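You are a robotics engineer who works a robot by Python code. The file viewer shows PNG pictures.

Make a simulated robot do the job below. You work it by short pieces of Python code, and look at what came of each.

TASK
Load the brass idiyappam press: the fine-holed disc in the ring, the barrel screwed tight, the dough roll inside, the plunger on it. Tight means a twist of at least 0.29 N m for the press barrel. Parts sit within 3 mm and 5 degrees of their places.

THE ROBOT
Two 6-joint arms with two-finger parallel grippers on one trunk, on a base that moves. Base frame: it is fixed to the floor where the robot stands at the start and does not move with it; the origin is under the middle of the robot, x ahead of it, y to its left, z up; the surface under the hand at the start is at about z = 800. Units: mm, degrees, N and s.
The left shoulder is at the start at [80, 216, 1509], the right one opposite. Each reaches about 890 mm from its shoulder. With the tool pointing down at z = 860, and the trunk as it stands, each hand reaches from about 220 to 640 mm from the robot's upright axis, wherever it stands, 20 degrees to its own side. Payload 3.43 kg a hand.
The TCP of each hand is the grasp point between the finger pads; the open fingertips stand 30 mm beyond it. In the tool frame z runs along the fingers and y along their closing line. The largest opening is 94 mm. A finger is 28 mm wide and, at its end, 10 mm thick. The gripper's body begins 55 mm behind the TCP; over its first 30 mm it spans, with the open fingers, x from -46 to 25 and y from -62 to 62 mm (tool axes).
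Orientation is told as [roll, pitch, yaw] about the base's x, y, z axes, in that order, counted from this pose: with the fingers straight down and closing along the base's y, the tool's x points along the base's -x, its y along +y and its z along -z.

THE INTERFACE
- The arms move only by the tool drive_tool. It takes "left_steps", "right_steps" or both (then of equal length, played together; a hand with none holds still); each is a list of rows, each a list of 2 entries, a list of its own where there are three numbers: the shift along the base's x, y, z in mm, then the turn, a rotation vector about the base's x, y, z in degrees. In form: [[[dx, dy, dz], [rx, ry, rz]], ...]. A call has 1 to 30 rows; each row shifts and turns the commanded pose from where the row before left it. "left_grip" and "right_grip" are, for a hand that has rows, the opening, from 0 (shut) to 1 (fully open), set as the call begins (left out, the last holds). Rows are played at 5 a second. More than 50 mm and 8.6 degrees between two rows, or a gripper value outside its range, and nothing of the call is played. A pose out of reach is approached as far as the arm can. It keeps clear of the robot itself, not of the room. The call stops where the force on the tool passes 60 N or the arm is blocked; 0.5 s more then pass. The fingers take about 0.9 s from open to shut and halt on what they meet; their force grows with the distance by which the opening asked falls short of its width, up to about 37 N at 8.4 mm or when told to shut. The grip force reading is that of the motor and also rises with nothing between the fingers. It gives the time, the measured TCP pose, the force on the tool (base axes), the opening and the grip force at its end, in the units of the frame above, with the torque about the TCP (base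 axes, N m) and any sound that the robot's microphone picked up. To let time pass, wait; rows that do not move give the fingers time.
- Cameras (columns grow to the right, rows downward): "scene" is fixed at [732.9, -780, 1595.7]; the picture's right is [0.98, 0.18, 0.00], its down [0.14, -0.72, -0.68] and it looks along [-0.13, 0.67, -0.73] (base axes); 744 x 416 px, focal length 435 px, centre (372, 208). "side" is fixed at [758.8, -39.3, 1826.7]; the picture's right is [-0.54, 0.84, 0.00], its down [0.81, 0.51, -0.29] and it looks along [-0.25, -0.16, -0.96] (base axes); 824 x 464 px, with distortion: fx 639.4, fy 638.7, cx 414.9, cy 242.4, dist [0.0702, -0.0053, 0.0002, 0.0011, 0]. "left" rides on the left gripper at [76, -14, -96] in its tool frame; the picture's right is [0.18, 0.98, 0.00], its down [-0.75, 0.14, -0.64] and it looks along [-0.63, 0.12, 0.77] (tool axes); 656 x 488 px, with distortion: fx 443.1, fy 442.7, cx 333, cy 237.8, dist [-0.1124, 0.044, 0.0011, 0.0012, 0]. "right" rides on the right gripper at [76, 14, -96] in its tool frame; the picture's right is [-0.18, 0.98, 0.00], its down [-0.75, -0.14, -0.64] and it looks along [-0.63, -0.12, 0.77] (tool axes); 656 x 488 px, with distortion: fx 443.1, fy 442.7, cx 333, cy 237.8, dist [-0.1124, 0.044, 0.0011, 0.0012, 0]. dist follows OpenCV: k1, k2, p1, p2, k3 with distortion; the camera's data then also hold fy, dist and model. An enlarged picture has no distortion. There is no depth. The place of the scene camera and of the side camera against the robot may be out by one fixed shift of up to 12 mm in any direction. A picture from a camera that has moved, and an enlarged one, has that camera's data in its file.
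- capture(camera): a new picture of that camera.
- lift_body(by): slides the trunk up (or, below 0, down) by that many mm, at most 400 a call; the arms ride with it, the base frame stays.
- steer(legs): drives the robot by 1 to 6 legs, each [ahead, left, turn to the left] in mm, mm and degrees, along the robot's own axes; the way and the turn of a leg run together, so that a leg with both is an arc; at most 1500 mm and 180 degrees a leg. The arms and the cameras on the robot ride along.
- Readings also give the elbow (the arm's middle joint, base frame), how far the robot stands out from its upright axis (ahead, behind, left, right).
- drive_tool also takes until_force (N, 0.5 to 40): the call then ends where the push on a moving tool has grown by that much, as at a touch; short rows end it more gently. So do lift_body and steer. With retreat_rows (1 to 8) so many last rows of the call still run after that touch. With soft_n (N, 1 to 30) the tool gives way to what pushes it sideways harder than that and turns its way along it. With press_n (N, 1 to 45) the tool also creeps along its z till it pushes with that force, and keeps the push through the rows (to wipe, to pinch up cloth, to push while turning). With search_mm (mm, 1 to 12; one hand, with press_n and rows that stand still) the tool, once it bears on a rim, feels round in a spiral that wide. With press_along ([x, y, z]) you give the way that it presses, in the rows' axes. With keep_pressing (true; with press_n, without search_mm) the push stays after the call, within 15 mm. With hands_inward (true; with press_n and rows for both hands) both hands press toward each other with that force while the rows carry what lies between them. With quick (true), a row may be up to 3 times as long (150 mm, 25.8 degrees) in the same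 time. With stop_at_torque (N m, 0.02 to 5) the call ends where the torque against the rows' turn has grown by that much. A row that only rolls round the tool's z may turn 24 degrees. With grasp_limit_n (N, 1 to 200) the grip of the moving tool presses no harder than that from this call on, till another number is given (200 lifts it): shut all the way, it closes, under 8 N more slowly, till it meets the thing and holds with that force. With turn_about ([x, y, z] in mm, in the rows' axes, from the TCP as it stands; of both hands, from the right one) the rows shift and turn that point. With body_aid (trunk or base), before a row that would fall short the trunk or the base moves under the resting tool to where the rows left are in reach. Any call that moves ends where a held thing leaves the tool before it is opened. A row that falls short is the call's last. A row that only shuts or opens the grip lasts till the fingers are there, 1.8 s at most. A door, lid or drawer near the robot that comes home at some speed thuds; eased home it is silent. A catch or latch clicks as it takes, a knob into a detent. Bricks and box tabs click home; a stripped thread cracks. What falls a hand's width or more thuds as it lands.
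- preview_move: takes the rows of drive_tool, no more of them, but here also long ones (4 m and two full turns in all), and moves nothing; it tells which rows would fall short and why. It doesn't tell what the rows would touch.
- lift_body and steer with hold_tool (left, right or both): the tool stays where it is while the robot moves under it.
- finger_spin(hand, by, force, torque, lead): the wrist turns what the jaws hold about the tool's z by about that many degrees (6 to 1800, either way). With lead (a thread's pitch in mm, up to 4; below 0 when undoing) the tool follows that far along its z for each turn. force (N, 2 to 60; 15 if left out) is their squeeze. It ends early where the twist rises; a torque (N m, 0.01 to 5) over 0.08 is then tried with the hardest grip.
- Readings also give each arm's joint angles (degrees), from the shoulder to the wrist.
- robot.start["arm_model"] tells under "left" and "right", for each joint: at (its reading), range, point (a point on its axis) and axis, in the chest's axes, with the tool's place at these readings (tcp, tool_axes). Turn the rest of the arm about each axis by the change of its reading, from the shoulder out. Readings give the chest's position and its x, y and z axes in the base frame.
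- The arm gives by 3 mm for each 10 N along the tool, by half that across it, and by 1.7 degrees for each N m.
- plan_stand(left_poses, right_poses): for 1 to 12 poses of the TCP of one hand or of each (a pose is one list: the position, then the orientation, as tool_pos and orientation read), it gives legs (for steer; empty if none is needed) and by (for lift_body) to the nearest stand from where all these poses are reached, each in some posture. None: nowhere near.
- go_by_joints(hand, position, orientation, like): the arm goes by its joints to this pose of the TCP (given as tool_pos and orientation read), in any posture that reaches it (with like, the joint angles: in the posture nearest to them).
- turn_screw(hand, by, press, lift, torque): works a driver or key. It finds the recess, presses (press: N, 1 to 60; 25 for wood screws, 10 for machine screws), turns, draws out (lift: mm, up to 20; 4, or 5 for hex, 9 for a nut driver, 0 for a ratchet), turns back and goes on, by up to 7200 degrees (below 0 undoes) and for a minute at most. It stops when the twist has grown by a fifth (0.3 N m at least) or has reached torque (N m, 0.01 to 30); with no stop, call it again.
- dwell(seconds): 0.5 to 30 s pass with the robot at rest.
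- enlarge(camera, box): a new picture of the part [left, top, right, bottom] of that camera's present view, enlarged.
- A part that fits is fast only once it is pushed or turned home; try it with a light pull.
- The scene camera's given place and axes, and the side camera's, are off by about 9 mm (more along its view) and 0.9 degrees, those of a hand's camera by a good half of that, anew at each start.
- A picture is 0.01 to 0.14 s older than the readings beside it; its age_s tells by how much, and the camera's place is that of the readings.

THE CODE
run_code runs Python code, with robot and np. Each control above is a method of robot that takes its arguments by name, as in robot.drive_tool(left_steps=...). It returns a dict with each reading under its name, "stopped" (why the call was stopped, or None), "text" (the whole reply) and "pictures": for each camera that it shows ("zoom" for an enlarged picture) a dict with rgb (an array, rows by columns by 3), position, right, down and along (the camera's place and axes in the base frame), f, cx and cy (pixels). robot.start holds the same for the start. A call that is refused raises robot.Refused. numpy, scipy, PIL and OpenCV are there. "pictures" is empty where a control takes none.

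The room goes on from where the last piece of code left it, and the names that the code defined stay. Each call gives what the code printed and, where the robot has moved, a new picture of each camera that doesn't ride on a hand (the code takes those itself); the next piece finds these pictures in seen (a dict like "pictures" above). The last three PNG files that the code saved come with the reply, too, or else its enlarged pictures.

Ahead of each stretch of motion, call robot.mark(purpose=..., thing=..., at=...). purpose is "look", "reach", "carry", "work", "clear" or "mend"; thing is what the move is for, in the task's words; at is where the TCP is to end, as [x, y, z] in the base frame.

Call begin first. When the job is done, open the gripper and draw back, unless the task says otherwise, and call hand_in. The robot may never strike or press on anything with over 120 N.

Request:
begin()

```text
The code runs in /workdir/runs/start0.
clock: 0.0
left_tool_pos: [531.6, -16.6, 1063.9]
left_orientation: [0.0, 0.0, -0.1]
left_force: [0.3, 0.4, -0.8]
left_ft_torque: [0.0, -0.02, 0.01]
left_opening: 94.3
left_finger_force: 0.1
left_joint angles: [-27.1, 26.5, 0.0, 82.4, 0.0, -108.9, 27.1]
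left_elbow: [252.7, 126.1, 1198.9]
right_tool_pos: [466.9, -382.0, 1053.5]
right_orientation: [0.1, -0.1, 0.0]
right_force: [-0.2, -0.5, -0.2]
right_ft_torque: [-0.03, -0.02, -0.01]
right_opening: 93.9
right_finger_force: 0.1
right_joint angles: [23.2, 12.6, 0.0, 101.6, 0.0, -114.2, -23.2]
right_elbow: [186.6, -264.9, 1162.1]
trunk travel left (down, up): [-840.0, 0.0]
robot x, y, heading: [2.2, -2.0, -0.1]
stands out: [583.0, 332.0, 310.0, 443.0]
chest position: [0.3, -0.2, 1507.0]
chest axes: [[1.0, 0.0, -0.0002], [0.0, 1.0, 0.0001], [0.0002, -0.0001, 1.0]]
at 0 s; pictures: scene, side
```

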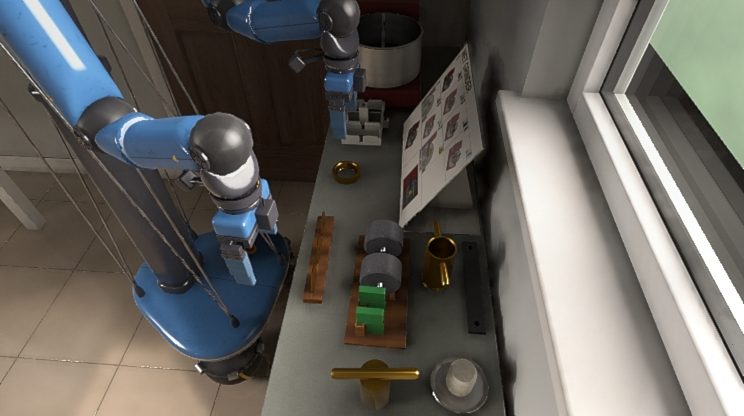

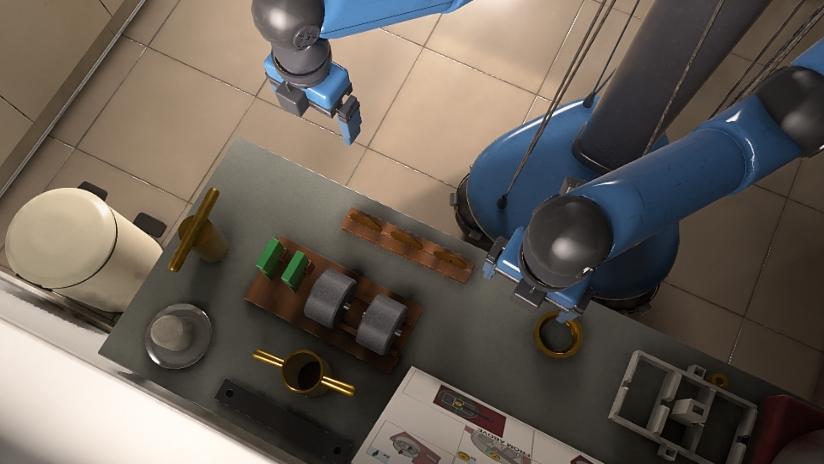

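```python
import numpy as np, cv2
from PIL import Image
print(robot.start.keys())
print(robot.start['arm_model'])
for k,v in robot.start['pictures'].items():
    print(k,{a:b for a,b in v.items() if a!='rgb'})
def zoom(cam,box,name):
    r=robot.enlarge(camera=cam,box=box)
    p=r['pictures']['zoom']
    Image.fromarray(p['rgb']).save(name)
    print(name,p['rgb'].shape,{a:b for a,b in p.items() if a!='rgb'})
    return p
z1=zoom('side',[330,190,490,300],'z1.png')
z2=zoom('side',[510,290,610,375],'z2.png')
z3=zoom('scene',[280,200,380,315],'z3.png')
```

```text
dict_keys(['stopped', 'text', 'clock', 'left_tool_pos', 'left_orientation', 'left_force', 'left_ft_torque', 'left_opening', 'left_finger_force', 'left_joint angles', 'left_elbow', 'right_tool_pos', 'right_orientation', 'right_force', 'right_ft_torque', 'right_opening', 'right_finger_force', 'right_joint angles', 'right_elbow', 'trunk travel left (down, up)', 'robot x, y, heading', 'stands out', 'chest position', 'chest axes', 'pictures', 'arm_model'])
{'left': {'at': [-27.11, 26.47, 0.0, 82.45, 0.0, -108.91, 27.11], 'range': [[-107.0, 107.0], [-66.0, 124.0], [0.0, 0.0], [2.0, 147.0], [-164.0, 164.0], [-115.0, 115.0], [-172.0, 172.0]], 'point': [[79.6, 215.8, 102.1], [79.6, 215.8, 0.2], [122.8, 193.7, -97.1], [253.0, 127.0, -307.7], [349.3, 77.7, -309.7], [531.1, -15.4, -239.7], [531.1, -15.4, -309.7]], 'axis': [[-0.0002, 0.0001, 1.0], [-0.4558, -0.8901, 0.0], [0.0, 0.0, 0.0], [-0.4558, -0.8901, 0.0], [-0.8419, 0.4311, -0.3245], [-0.4557, -0.8901, -0.0001], [-0.0003, 0.0001, 1.0]], 'slides': [False, False, False, False, False, False, False], 'tcp': [531.1, -15.4, -444.7], 'tool_axes': [[-1.0, 0.0, -0.0003], [0.0, 1.0, -0.0001], [0.0003, -0.0001, -1.0]]}, 'right': {'at': [23.25, 12.56, 0.0, 101.63, 0.0, -114.19, -23.25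], 'range': [[-107.0, 107.0], [-66.0, 124.0], [0.0, 0.0], [2.0, 147.0], [-164.0, 164.0], [-115.0, 115.0], [-172.0, 172.0]], 'point': [[79.6, -215.5, 102.1], [79.6, -215.5, 0.2], [101.4, -224.8, -105.9], [185.3, -260.9, -345.4], [284.4, -303.5, -337.5], [465.4, -381.2, -249.0], [465.4, -381.2, -319.0]], 'axis': [[0.0002, -0.0001, -1.0], [-0.3947, -0.9188, 0.0], [0.0, 0.0, 0.0], [-0.3947, -0.9188, 0.0], [0.838, -0.36, 0.41], [-0.3948, -0.9188, 0.0001], [0.0002, -0.0002, -1.0]], 'slides': [False, False, False, False, False, False, False], 'tcp': [465.4, -381.2, -454.0], 'tool_axes': [[-1.0, 0.0001, -0.0002], [0.0001, 1.0, -0.0002], [0.0002, -0.0002, -1.0]]}}
scene {'position': array([ 732.9, -780. , 1595.7]), 'right': array([0.9828, 0.1848, 0.    ]), 'down': array([ 0.1357, -0.7217, -0.6788]), 'along': array([-0.1255,  0.6671, -0.7343]), 'f': 435.3, 'cx': 372.0, 'cy': 208.0, 'age_s': 0.042}
right {'position': array([ 390.8, -368.4, 1150.4]), 'right': array([1.847e-01, 9.828e-01, 4.000e-04]), 'down': array([ 0.7543, -0.1419,  0.6409]), 'along': array([ 0.6299, -0.1181, -0.7676]), 'f': 443.1, 'cx': 333.0, 'cy': 237.8, 'fy': 442.7, 'dist': array([-0.1124,  0.044 ,  0.0011,  0.0012,  0.    ]), 'model': 'radial', 'age_s': 0.028}
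left {'position': array([ 456.1,  -31.4, 1159.5]), 'right': array([-0.184 ,  0.9829, -0.0011]), 'down': array([0.753 , 0.1417, 0.6426]), 'along': array([ 0.6318,  0.1175, -0.7662]), 'f': 443.1, 'cx': 333.0, 'cy': 237.8, 'fy': 442.7, 'dist': array([-0.1124,  0.044 ,  0.0011,  0.0012,  0.    ]), 'model': 'radial', 'age_s': 0.021}
side {'position': array([ 758.8,  -39.3, 1826.7]), 'right': array([-0.5374,  0.8433,  0.    ]), 'down': array([ 0.8063,  0.5138, -0.293 ]), 'along': array([-0.2471, -0.1575, -0.9561]), 'f': 639.4, 'cx': 414.9, 'cy': 242.4, 'fy': 638.7, 'dist': array([ 0.0702, -0.0053,  0.0002,  0.0011,  0.    ]), 'model': 'radial', 'age_s': 0.054}
z1.png (460, 824, 3) {'position': array([ 758.8,  -39.3, 1826.7]), 'right': array([-0.5374,  0.8433,  0.    ]), 'down': array([ 0.8063,  0.5138, -0.293 ]), 'along': array([-0.2471, -0.1575, -0.9561]), 'f': 2671.1, 'cx': 432.4, 'cy': 219.0, 'age_s': 0.054}
z2.png (460, 824, 3) {'position': array([ 758.8,  -39.3, 1826.7]), 'right': array([-0.5374,  0.8433,  0.    ]), 'down': array([ 0.8063,  0.5138, -0.293 ]), 'along': array([-0.2471, -0.1575, -0.9561]), 'f': 3467.9, 'cx': -369.4, 'cy': -256.7, 'age_s': 0.054}
z3.png (416, 744, 3) {'position': array([ 732.9, -780. , 1595.7]), 'right': array([0.9828, 0.1848, 0.    ]), 'down': array([ 0.1357, -0.7217, -0.6788]), 'along': array([-0.1255,  0.6671, -0.7343]), 'f': 1574.8, 'cx': 523.9, 'cy': 28.9, 'age_s': 0.042}
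at 0 s; pictures: z1.png, z2.png, z3.png
```

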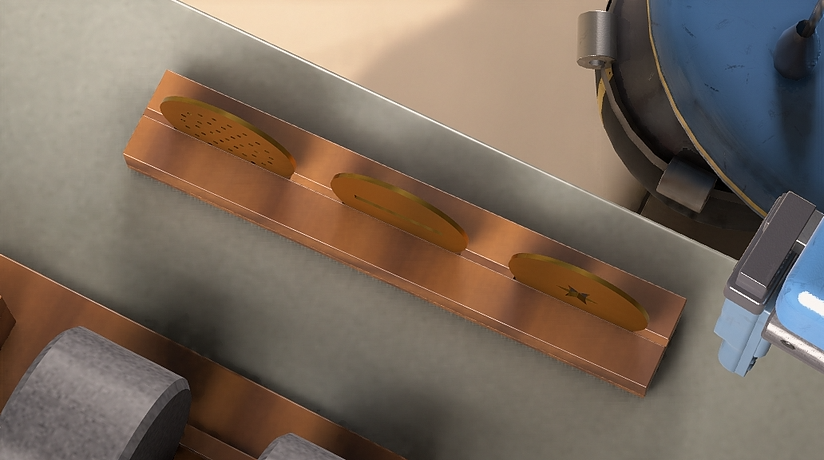

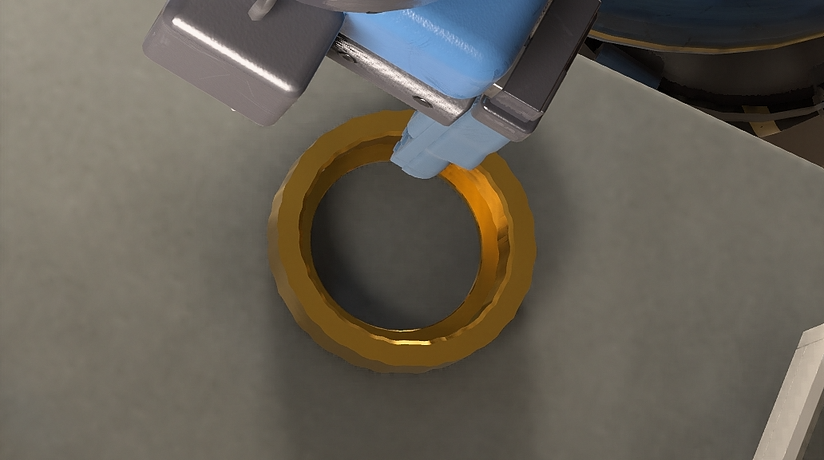

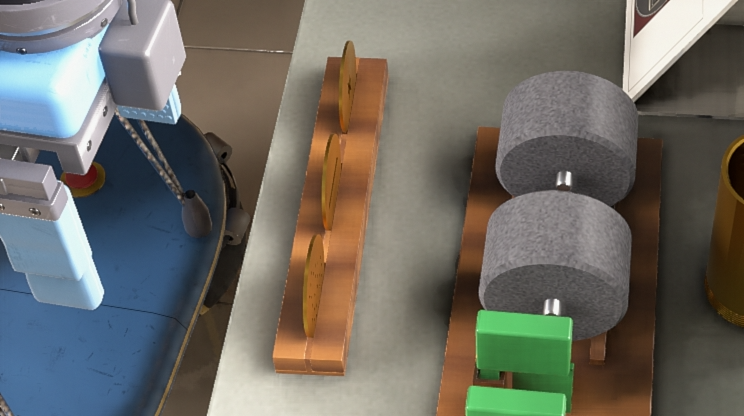

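```python
z4=zoom('side',[240,325,370,415],'z4.png')
z5=zoom('side',[130,175,260,380],'z5.png')
z6=zoom('scene',[400,210,480,305],'z6.png')
```

```text
z4.png (460, 824, 3) {'position': array([ 758.8,  -39.3, 1826.7]), 'right': array([-0.5374,  0.8433,  0.    ]), 'down': array([ 0.8063,  0.5138, -0.293 ]), 'along': array([-0.2471, -0.1575, -0.9561]), 'f': 3279.5, 'cx': 972.7, 'cy': -421.7, 'age_s': 0.054}
z5.png (460, 824, 3) {'position': array([ 758.8,  -39.3, 1826.7]), 'right': array([-0.5374,  0.8433,  0.    ]), 'down': array([ 0.8063,  0.5138, -0.293 ]), 'along': array([-0.2471, -0.1575, -0.9561]), 'f': 1441.2, 'cx': 902.6, 'cy': 151.4, 'age_s': 0.054}
z6.png (416, 744, 3) {'position': array([ 732.9, -780. , 1595.7]), 'right': array([0.9828, 0.1848, 0.    ]), 'down': array([ 0.1357, -0.7217, -0.6788]), 'along': array([-0.1255,  0.6671, -0.7343]), 'f': 1906.3, 'cx': 74.2, 'cy': -8.8, 'age_s': 0.042}
at 0 s; pictures: z4.png, z5.png, z6.png
```

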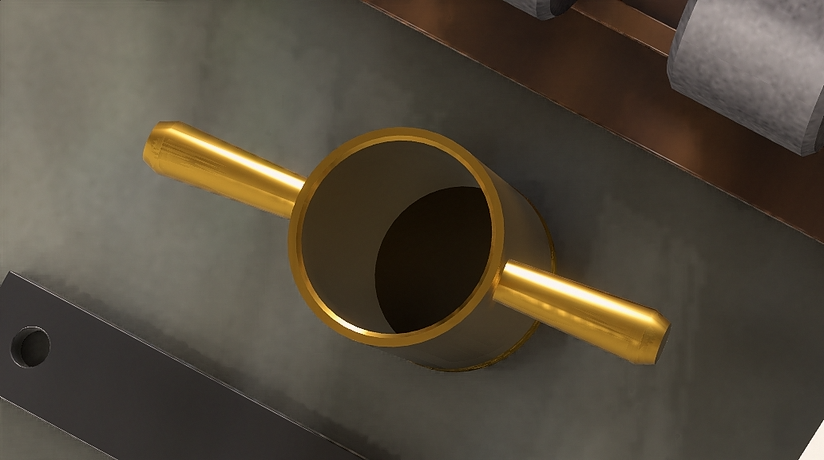

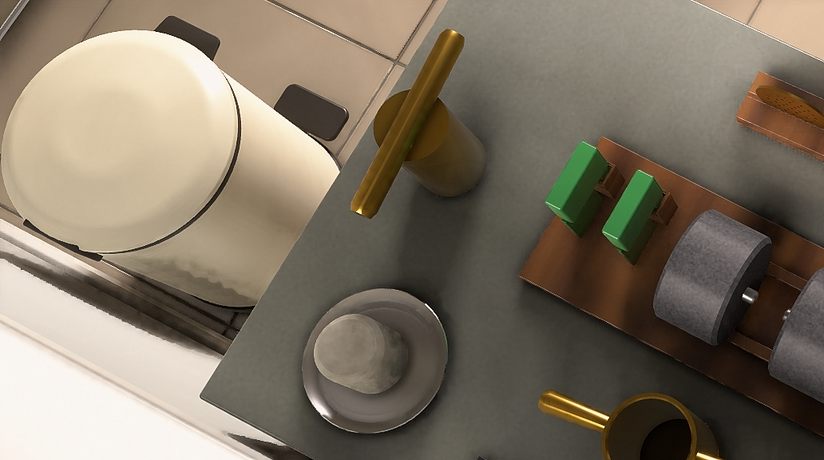

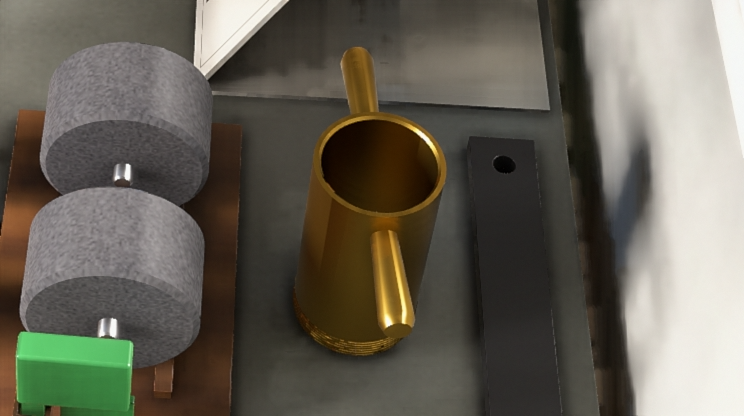

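```python
z7=zoom('scene',[320,335,500,416],'z7.png')
z8=zoom('scene',[315,145,380,200],'z8.png')
z9=zoom('side',[320,355,620,464],'z9.png')
```

```text
z7.png (416, 744, 3) {'position': array([ 732.9, -780. , 1595.7]), 'right': array([0.9828, 0.1848, 0.    ]), 'down': array([ 0.1357, -0.7217, -0.6788]), 'along': array([-0.1255,  0.6671, -0.7343]), 'f': 1799.4, 'cx': 214.9, 'cy': -443.7, 'age_s': 0.042}
z8.png (416, 744, 3) {'position': array([ 732.9, -780. , 1595.7]), 'right': array([0.9828, 0.1848, 0.    ]), 'down': array([ 0.1357, -0.7217, -0.6788]), 'along': array([-0.1255,  0.6671, -0.7343]), 'f': 3292.7, 'cx': 557.3, 'cy': 476.5, 'age_s': 0.042}
z9.png (460, 824, 3) {'position': array([ 758.8,  -39.3, 1826.7]), 'right': array([-0.5374,  0.8433,  0.    ]), 'down': array([ 0.8063,  0.5138, -0.293 ]), 'along': array([-0.2471, -0.1575, -0.9561]), 'f': 1770.5, 'cx': 262.0, 'cy': -210.4, 'age_s': 0.054}
at 0 s; pictures: z7.png, z8.png, z9.png
```

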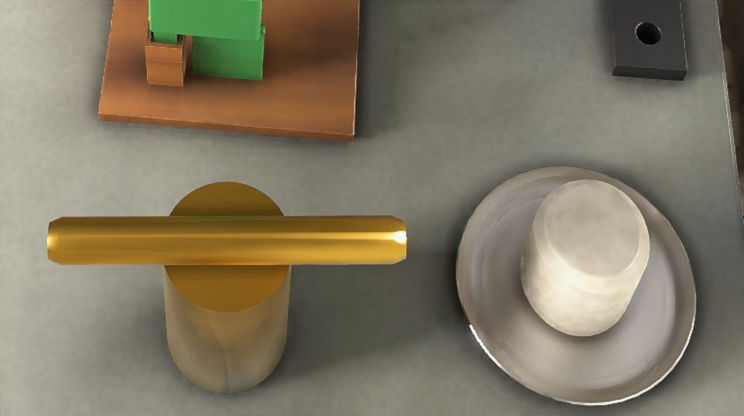

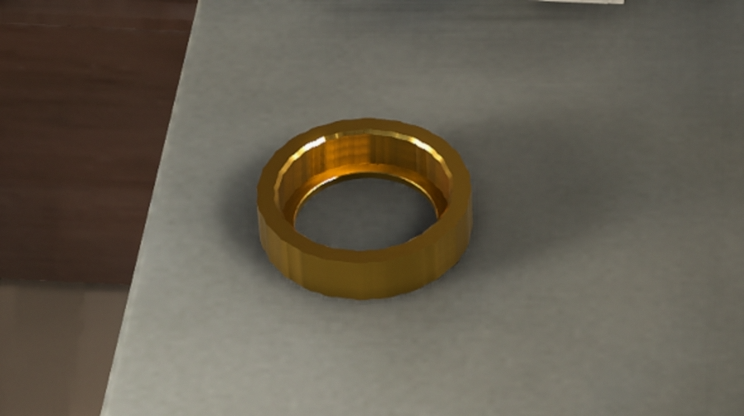

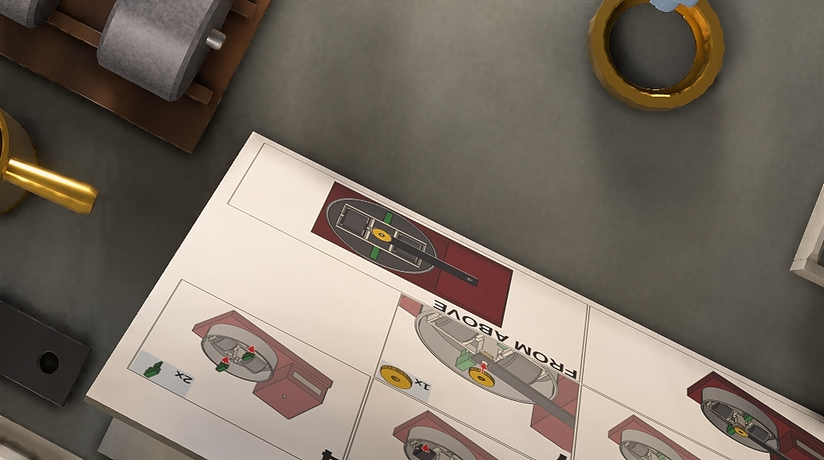

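```python
def cap(cam,name=None):
    r=robot.capture(camera=cam)
    p=r['pictures'][cam]
    Image.fromarray(p['rgb']).save(name or cam+'.png')
    return p
L0=cap('left'); R0=cap('right')
```

```text
at 0 s; pictures: left.png, right.png
```

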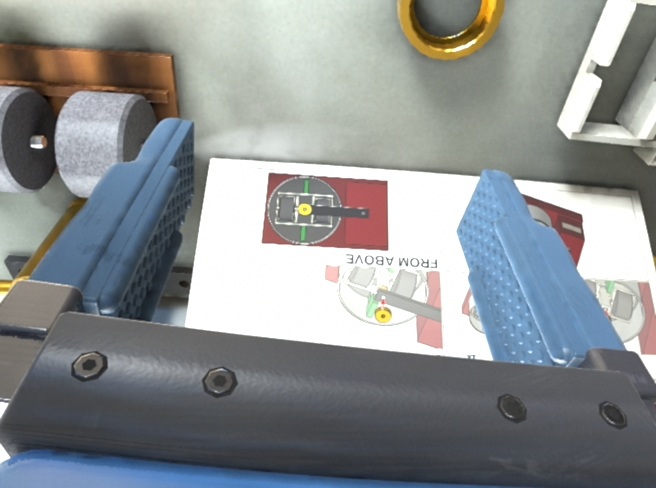

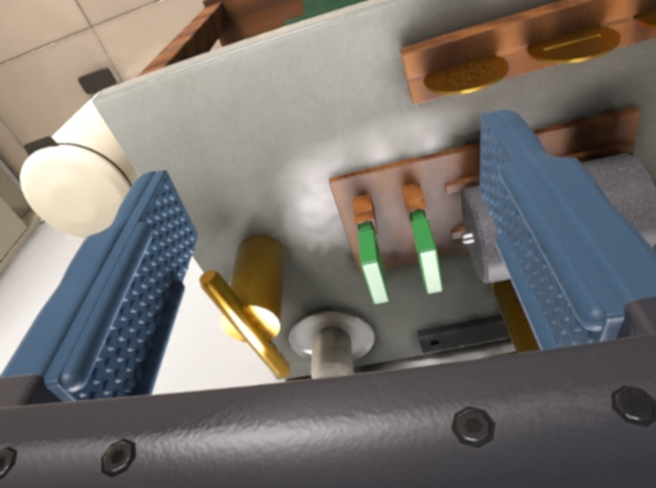

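```python
from scipy.spatial.transform import Rotation as Rot
from scipy.optimize import least_squares
np.set_printoptions(precision=2,suppress=True,linewidth=160)
def Kof(p): return np.array([[p['f'],0,p['cx']],[0,p.get('fy',p['f']),p['cy']],[0,0,1.]])
def Rof(p):
    M=np.array([p['right'],p['down'],p['along']]).T
    U,S,Vt=np.linalg.svd(M); return U@Vt
def ray(p,u,v):
    d=p.get('dist',None)
    if d is None: x=(u-p['cx'])/p['f']; y=(v-p['cy'])/p.get('fy',p['f'])
    else:
        x,y=cv2.undistortPointsIter(np.array([[[u,v]]],float),Kof(p),np.array(d,float),None,None,(3,100,1e-9))[0,0]
    r=Rof(p)@np.array([x,y,1.]); return np.array(p['position'],float),r/np.linalg.norm(r)
def onz(p,u,v,z):
    o,r=ray(p,u,v); return o+r*(z-o[2])/r[2]
def proj(p,X):
    X=np.atleast_2d(np.array(X,float)); c=(X-p['position'])@Rof(p)
    d=p.get('dist',np.zeros(5))
    uv,_=cv2.projectPoints(c.reshape(-1,1,3),np.zeros(3),np.zeros(3),Kof(p),np.array(d,float))
    return uv.reshape(-1,2)
def tri(*obs):
    A=np.zeros((3,3));b=np.zeros(3);rs=[]
    for p,u,v in obs:
        o,r=ray(p,u,v);M=np.eye(3)-np.outer(r,r);A+=M;b+=M@o;rs.append((o,M))
    X=np.linalg.solve(A,b)
    return X,[round(float(np.linalg.norm(M@(X-o))),1) for o,M in rs]
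print('ring top',tri((z2,406,240),(z8,364,190)))
print('barrel top',tri((z4,396,237),(z6,380,164)))
print('barrel handle -y',tri((z4,152,143),(z6,398,330)))
print('barrel handle +y',tri((z4,662,344),(z6,356,52)))
print('fine disc',tri((z1,229,138),(z3,314,285)))
print('star disc',tri((z1,578,293),(z3,348,87)))
print('rack corners',tri((z1,167,70),(z3,274,358)),tri((z1,123,154),(z3,344,362)),tri((z1,686,299),(z3,328,57)),tri((z1,646,388),(z3,388,59)))
print('dough top',tri((z5,349,350),(z7,594,225)))
print('plunger ends',tri((z5,454,35),(z7,48,240)),tri((z5,362,213),(z7,407,240)))
print('R rack corners',tri((z1,167,70),(R0,401,48)),tri((z1,123,154),(R0,413,105)))
print('R rack corners',tri((z3,274,358),(R0,401,48)),tri((z3,344,362),(R0,413,105)))
```

```text
ring top (array([501.26,  68.47, 799.23]), [1.6, 1.6])
barrel top (array([ 769.68, -225.12,  896.31]), [2.3, 2.3])
barrel handle -y (array([ 785.62, -302.77,  880.26]), [2.2, 2.2])
barrel handle +y (array([ 753.57, -147.46,  883.59]), [2.1, 2.1])
fine disc (array([ 513.79, -293.11,  812.8 ]), [1.8, 1.8])
star disc (array([ 493.84, -141.37,  813.7 ]), [1.9, 1.9])
rack corners (array([ 499.4 , -335.16,  795.75]), [2.4, 2.4]) (array([ 539.45, -329.96,  795.34]), [2.8, 2.8]) (array([ 468.8 , -105.29,  798.28]), [1.9, 1.9]) (array([509.02, -99.87, 798.72]), [2.3, 2.3])
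dough top (array([ 831.08, -445.4 ,  841.93]), [2.7, 2.7])
plunger ends (array([ 612.52, -508.41,  878.65]), [1.1, 1.1]) (array([ 751.64, -481.7 ,  878.76]), [3.7, 3.7])
R rack corners (array([ 499.08, -334.74,  801.63]), [1.2, 1.2]) (array([ 541.7 , -328.64,  811.64]), [3.4, 3.4])
R rack corners (array([ 501.73, -335.12,  795.29]), [0.0, 0.0]) (array([ 545.46, -332.68,  803.92]), [2.4, 2.4])
at 0 s; pictures: none, as the robot has not moved
```

```python
g1=zoom('scene',[270,20,390,150],'g1.png')
g2=zoom('scene',[165,160,300,295],'g2.png')
g3=zoom('side',[250,30,380,155],'g3.png')
```

```text
g1.png (416, 744, 3) {'position': array([ 732.9, -780. , 1595.7]), 'right': array([0.98, 0.18, 0.  ]), 'down': array([ 0.14, -0.72, -0.68]), 'along': array([-0.13,  0.67, -0.73]), 'f': 1393.1, 'cx': 506.4, 'cy': 601.6, 'age_s': 0.042}
g2.png (416, 744, 3) {'position': array([ 732.9, -780. , 1595.7]), 'right': array([0.98, 0.18, 0.  ]), 'down': array([ 0.14, -0.72, -0.68]), 'along': array([-0.13,  0.67, -0.73]), 'f': 1341.5, 'cx': 801.9, 'cy': 147.9, 'age_s': 0.042}
g3.png (460, 824, 3) {'position': array([ 758.8,  -39.3, 1826.7]), 'right': array([-0.54,  0.84,  0.  ]), 'down': array([ 0.81,  0.51, -0.29]), 'along': array([-0.25, -0.16, -0.96]), 'f': 2372.3, 'cx': 780.8, 'cy': 782.9, 'age_s': 0.054}
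at 0 s; pictures: g1.png, g2.png, g3.png
```

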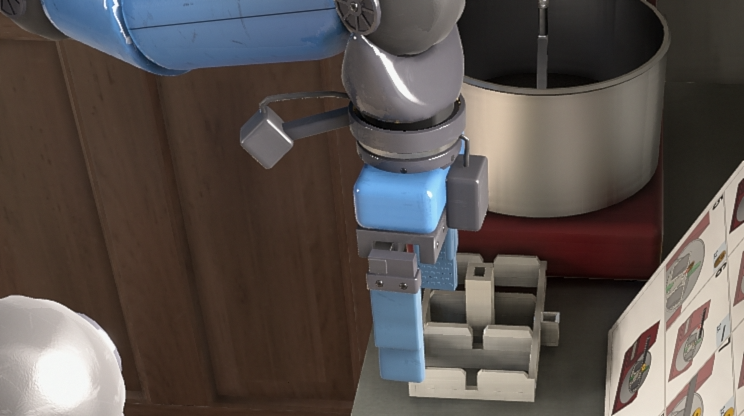

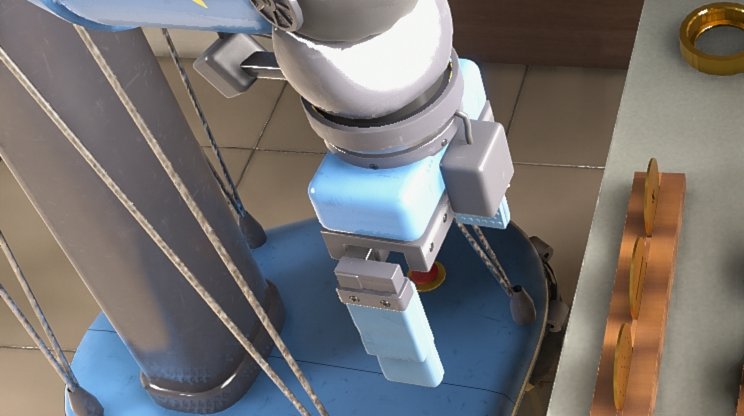

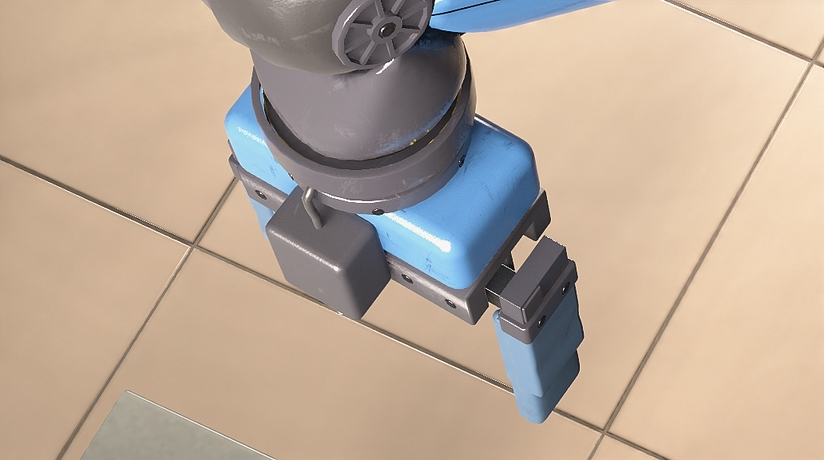

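```python
g4=zoom('side',[470,220,610,335],'g4.png')
g5=zoom('side',[430,80,824,464],'g5.png')
g6=zoom('scene',[100,190,330,400],'g6.png')
```

```text
g4.png (460, 824, 3) {'position': array([ 758.8,  -39.3, 1826.7]), 'right': array([-0.54,  0.84,  0.  ]), 'down': array([ 0.81,  0.51, -0.29]), 'along': array([-0.25, -0.16, -0.96]), 'f': 2557.8, 'cx': -85.3, 'cy': 89.6, 'age_s': 0.054}
g5.png (460, 824, 3) {'position': array([ 758.8,  -39.3, 1826.7]), 'right': array([-0.54,  0.84,  0.  ]), 'down': array([ 0.81,  0.51, -0.29]), 'along': array([-0.25, -0.16, -0.96]), 'f': 770.3, 'cx': 301.6, 'cy': 194.9, 'age_s': 0.054}
g6.png (416, 744, 3) {'position': array([ 732.9, -780. , 1595.7]), 'right': array([0.98, 0.18, 0.  ]), 'down': array([ 0.14, -0.72, -0.68]), 'along': array([-0.13,  0.67, -0.73]), 'f': 862.4, 'cx': 683.0, 'cy': 35.7, 'age_s': 0.042}
at 0 s; pictures: g4.png, g5.png, g6.png
```

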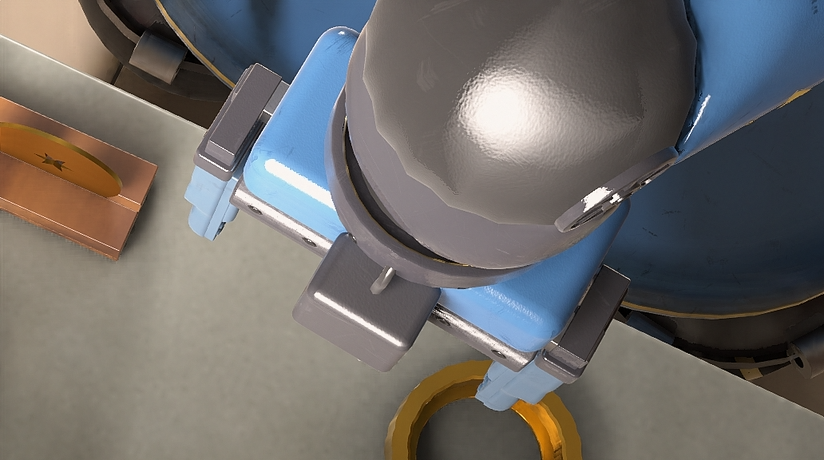

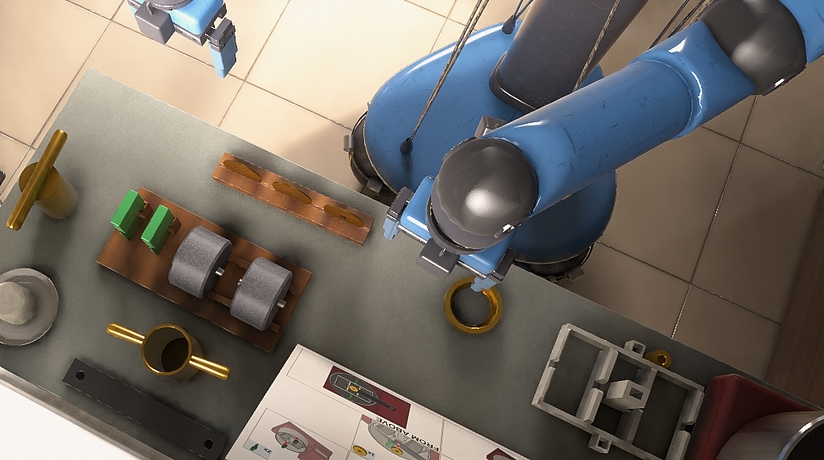

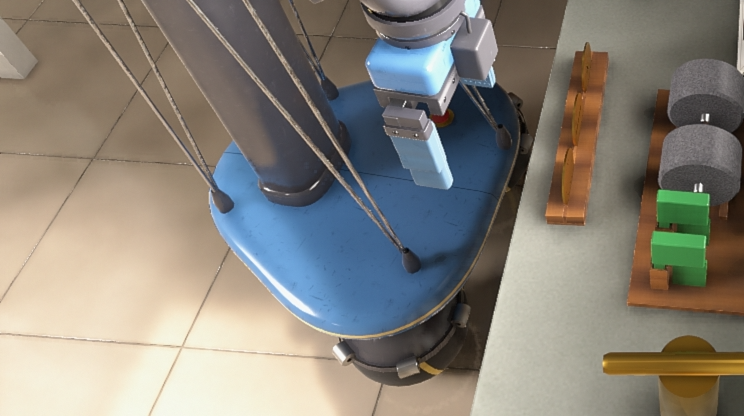

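```python
def zoom(cam,box,name=None,verbose=False):
    r=robot.enlarge(camera=cam,box=[float(b) for b in box])
    p=r['pictures']['zoom']; p['cam']=cam
    if name: Image.fromarray(p['rgb']).save(name)
    if verbose: print(name,p['rgb'].shape,{a:b for a,b in p.items() if a!='rgb'})
    return p
R0m=np.diag([-1.,1,-1])
def toolR(o): return Rot.from_euler('xyz',o,degrees=True).as_matrix()@R0m
def oriOf(R): return Rot.from_matrix(R@R0m.T).as_euler('xyz',degrees=True)
def pose(r,h): return np.array(r[h+'_tool_pos'],float),toolR(r[h+'_orientation'])
S0=robot.start
def draw(p,pts,col=(255,0,0),img=None,line=False,P=None):
    im=np.ascontiguousarray(p['rgb'].copy()) if img is None else img
    uv=proj(P or p,pts)
    if line: cv2.polylines(im,[np.round(uv*16).astype(np.int32)],True,col,1,cv2.LINE_AA,4)
    else:
        for u,v in uv: cv2.circle(im,(int(round(u*16)),int(round(v*16))),24,col,-1,cv2.LINE_AA,4)
    return im
def tips(r,h):
    t,R=pose(r,h);w=r[h+'_opening']/2
    return [np.array([t+R@np.array([x,s*y,30]) for x,y in [(-14,w),(14,w),(14,w+10),(-14,w+10)]]) for s in (-1,1)]
h1=zoom('scene',[205,205,290,290]); h2=zoom('scene',[315,80,375,145]); h3=zoom('side',[300,85,375,150])
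for p,h,n in((h1,'right','a.png'),(h2,'left','b.png'),(h3,'right','c.png')):
    im=None
    for T in tips(S0,h): im=draw(p,T,img=im)
    Image.fromarray(im).save(n)
for h,p in(('left',L0),('right',R0)):
    t,R=pose(S0,h); print(R.T@(p['position']-t)); print(np.round(R.T@Rof(p),4).tolist())
```

```text
[ 75.47 -14.93 -95.6 ]
[[0.1858, -0.7527, -0.6316], [0.9826, 0.143, 0.1186], [0.0011, -0.6426, 0.7662]]
[ 75.93  13.77 -97.01]
[[-0.1847, -0.7555, -0.6286], [0.9828, -0.1409, -0.1194], [0.0017, -0.6399, 0.7685]]
at 0 s; pictures: a.png, b.png, c.png
```

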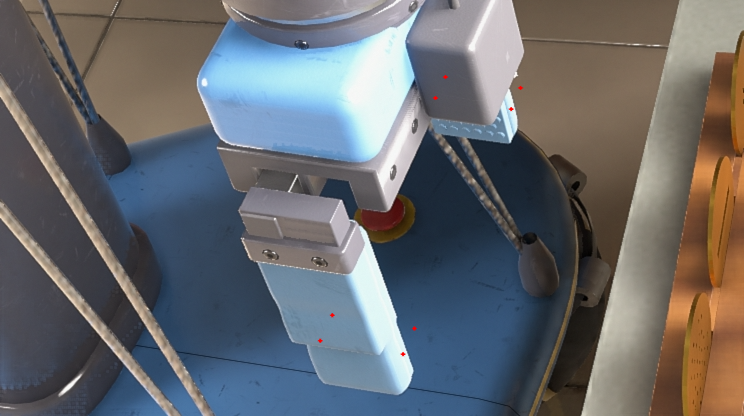

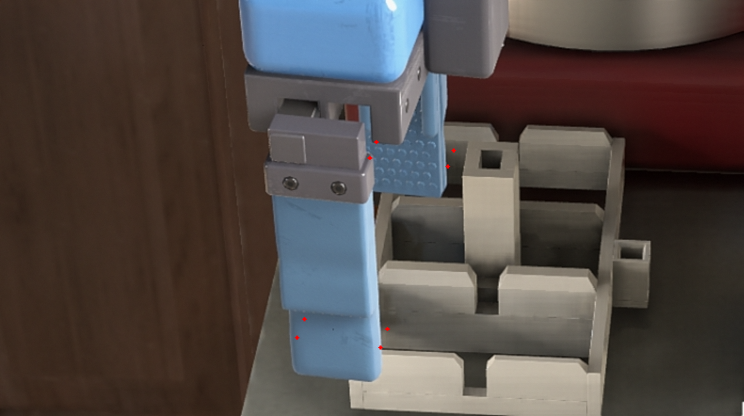

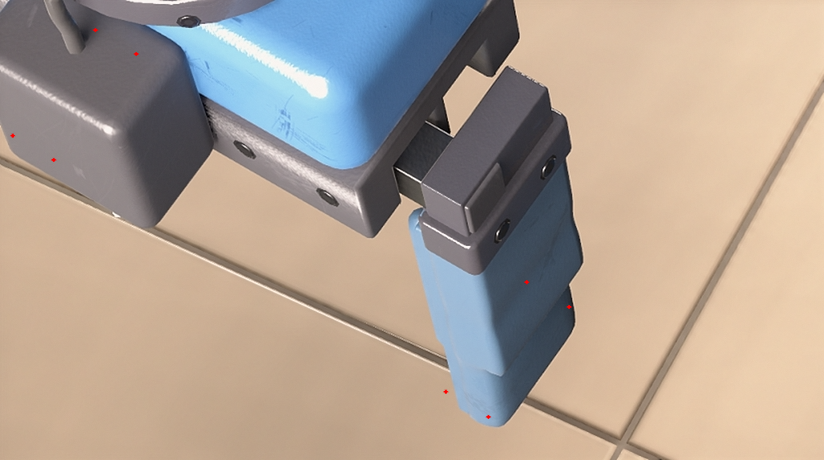

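```python
r1=zoom('right',[380,0,656,200],'a.png',True)
l1=zoom('left',[380,0,656,200],'b.png',True)
ims=[]
for h,p in(('left',L0),('right',R0)):
    im=None
    for T in tips(S0,h): im=draw(p,T,img=im)
    ims.append(im)
Image.fromarray(np.hstack(ims)).save('c.png')
```

```text
a.png (489, 656, 3) {'position': array([ 390.8, -368.4, 1150.4]), 'right': array([0.18, 0.98, 0.  ]), 'down': array([ 0.75, -0.14,  0.64]), 'along': array([ 0.63, -0.12, -0.77]), 'f': 974.4, 'cx': -103.6, 'cy': 566.7, 'age_s': 0.028, 'cam': 'right'}
b.png (489, 656, 3) {'position': array([ 456.1,  -31.4, 1159.5]), 'right': array([-0.18,  0.98, -0.  ]), 'down': array([0.75, 0.14, 0.64]), 'along': array([ 0.63,  0.12, -0.77]), 'f': 974.4, 'cx': -103.6, 'cy': 566.7, 'age_s': 0.021, 'cam': 'left'}
at 0 s; pictures: a.png, b.png, c.png
```

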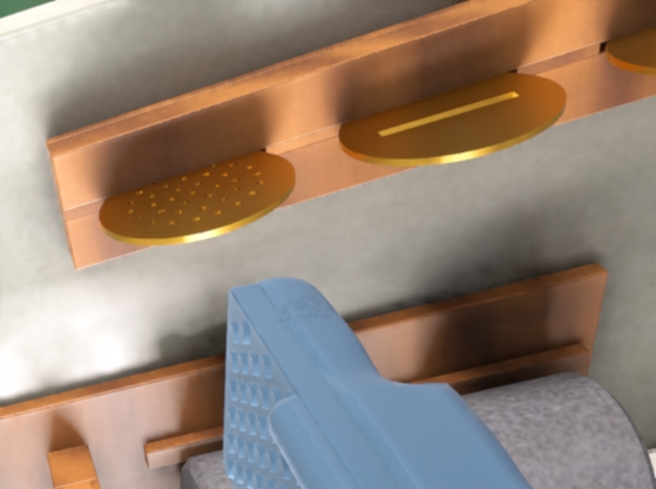

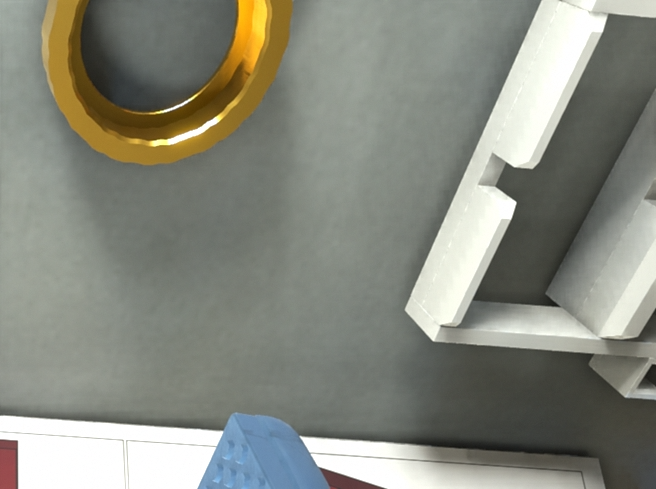

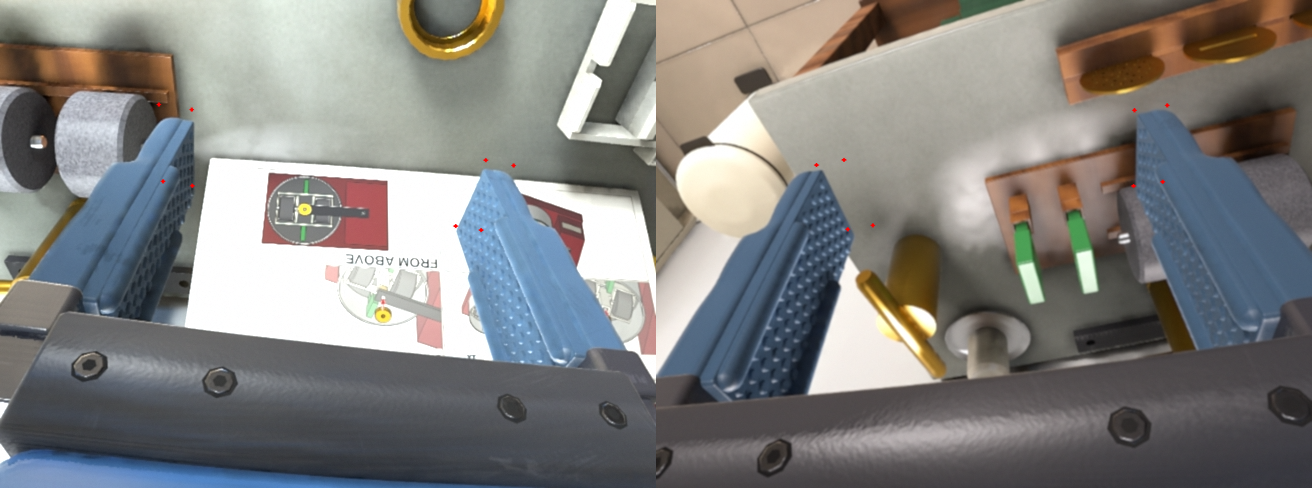

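```python
base={'scene':S0['pictures']['scene'],'side':S0['pictures']['side'],'left':L0,'right':R0}
for k in base: base[k]['cam']=k
for p,c in [(z1,'side'),(z2,'side'),(z3,'scene'),(z4,'side'),(z5,'side'),(z6,'scene'),(z7,'scene'),(z8,'scene'),(z9,'side'),(g1,'scene'),(g2,'scene'),(g3,'side'),(g4,'side'),(g5,'side'),(g6,'scene')]: p['cam']=c
def crop(cam,u,v,half=16,S=200):
    W,H=base[cam]['rgb'].shape[1::-1]
    box=[max(0,u-half),max(0,v-half),min(W,u+half),min(H,v+half)]
    p=zoom(cam,box)
    q=dict(base[cam]); 
    for k in('position','right','down','along'): q[k]=p[k]
    o,r=ray(q,u,v); c=proj(p,o+r*100)[0]
    s=(S/(2*half))*q['f']/p['f']
    M=np.array([[s,0,S/2-s*c[0]],[0,s,S/2-s*c[1]]])
    src=cv2.GaussianBlur(p['rgb'],(0,0),max(0.01,0.35/s)) if s<1 else p['rgb']
    out=dict(p); out['rgb']=cv2.warpAffine(src,M,(S,S),flags=cv2.INTER_CUBIC)
    out['f']=p['f']*s; out['cx']=s*p['cx']+M[0,2]; out['cy']=s*p['cy']+M[1,2]
    return out
def montage(items,name,cols=6,half=16,S=200):
    cs=[];tiles=[]
    for (lab,cam,u,v) in items:
        c=crop(cam,u,v,half,S);cs.append(c)
        im=c['rgb'].copy()
        for a,b in(((S//2-12,S//2),(S//2-4,S//2)),((S//2+4,S//2),(S//2+12,S//2)),((S//2,S//2-12),(S//2,S//2-4)),((S//2,S//2+4),(S//2,S//2+12))): cv2.line(im,a,b,(255,0,0),1)
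        cv2.putText(im,lab+' '+cam,(3,14),0,0.45,(0,255,0),1)
        cv2.rectangle(im,(0,0),(S-1,S-1),(0,0,0),1)
        tiles.append(im)
    while len(tiles)%cols: tiles.append(np.zeros((S,S,3),np.uint8))
    Image.fromarray(np.vstack([np.hstack(tiles[i:i+cols]) for i in range(0,len(tiles),cols)])).save(name)
    return cs
it1=[('rs-2','left',89,366),('rs-1','left',220,381),('rs+1','left',511,408),('rs+2','left',612,415),('t+-','left',194,122),('t--','left',193,195),
('t++','left',485,170),('t-+','left',458,231),('rs-2','right',2,461),('rs-1','right',118,457),('rs+1','right',473,426),('rs+2','right',632,405),
('t+-','right',165,171),('t--','right',198,237),('t++','right',481,115),('t-+','right',479,190)]
c1=montage(it1,'a.png',half=25)
it2=[('rackA','right',401,48),('rackA','side',351,207),('rackA','scene',303,299),('rackB','right',413,105),('rackB','side',341,227),('rackB','scene',322,300),
('brdA','right',330,179),('brdA','side',281,235),('brdA','scene',345,341),('brdC','right',640,106),('brdC','side',423,309),('brdC','scene',359,235),
('brdC','left',174,53),('cnt','right',93,97),('cnt','side',239,136),('cardA','left',209,158),('cardA','side',412,366),('cardA','scene',399,224),
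('frm','left',571,134),('frm','side',609,417),('frm','scene',382,140),('hole1','right',435,343),('hole1','side',229,393),('hole1','scene',477,323),
('hole2','left',182,284),('hole2','side',337,450),('hole2','scene',470,247),('cardB','left',639,190),('cardB','scene',403,124),('cnt2','side',98,352)]
c2=montage(it2,'b.png')
```

```text
at 0 s; pictures: a.png, b.png
```

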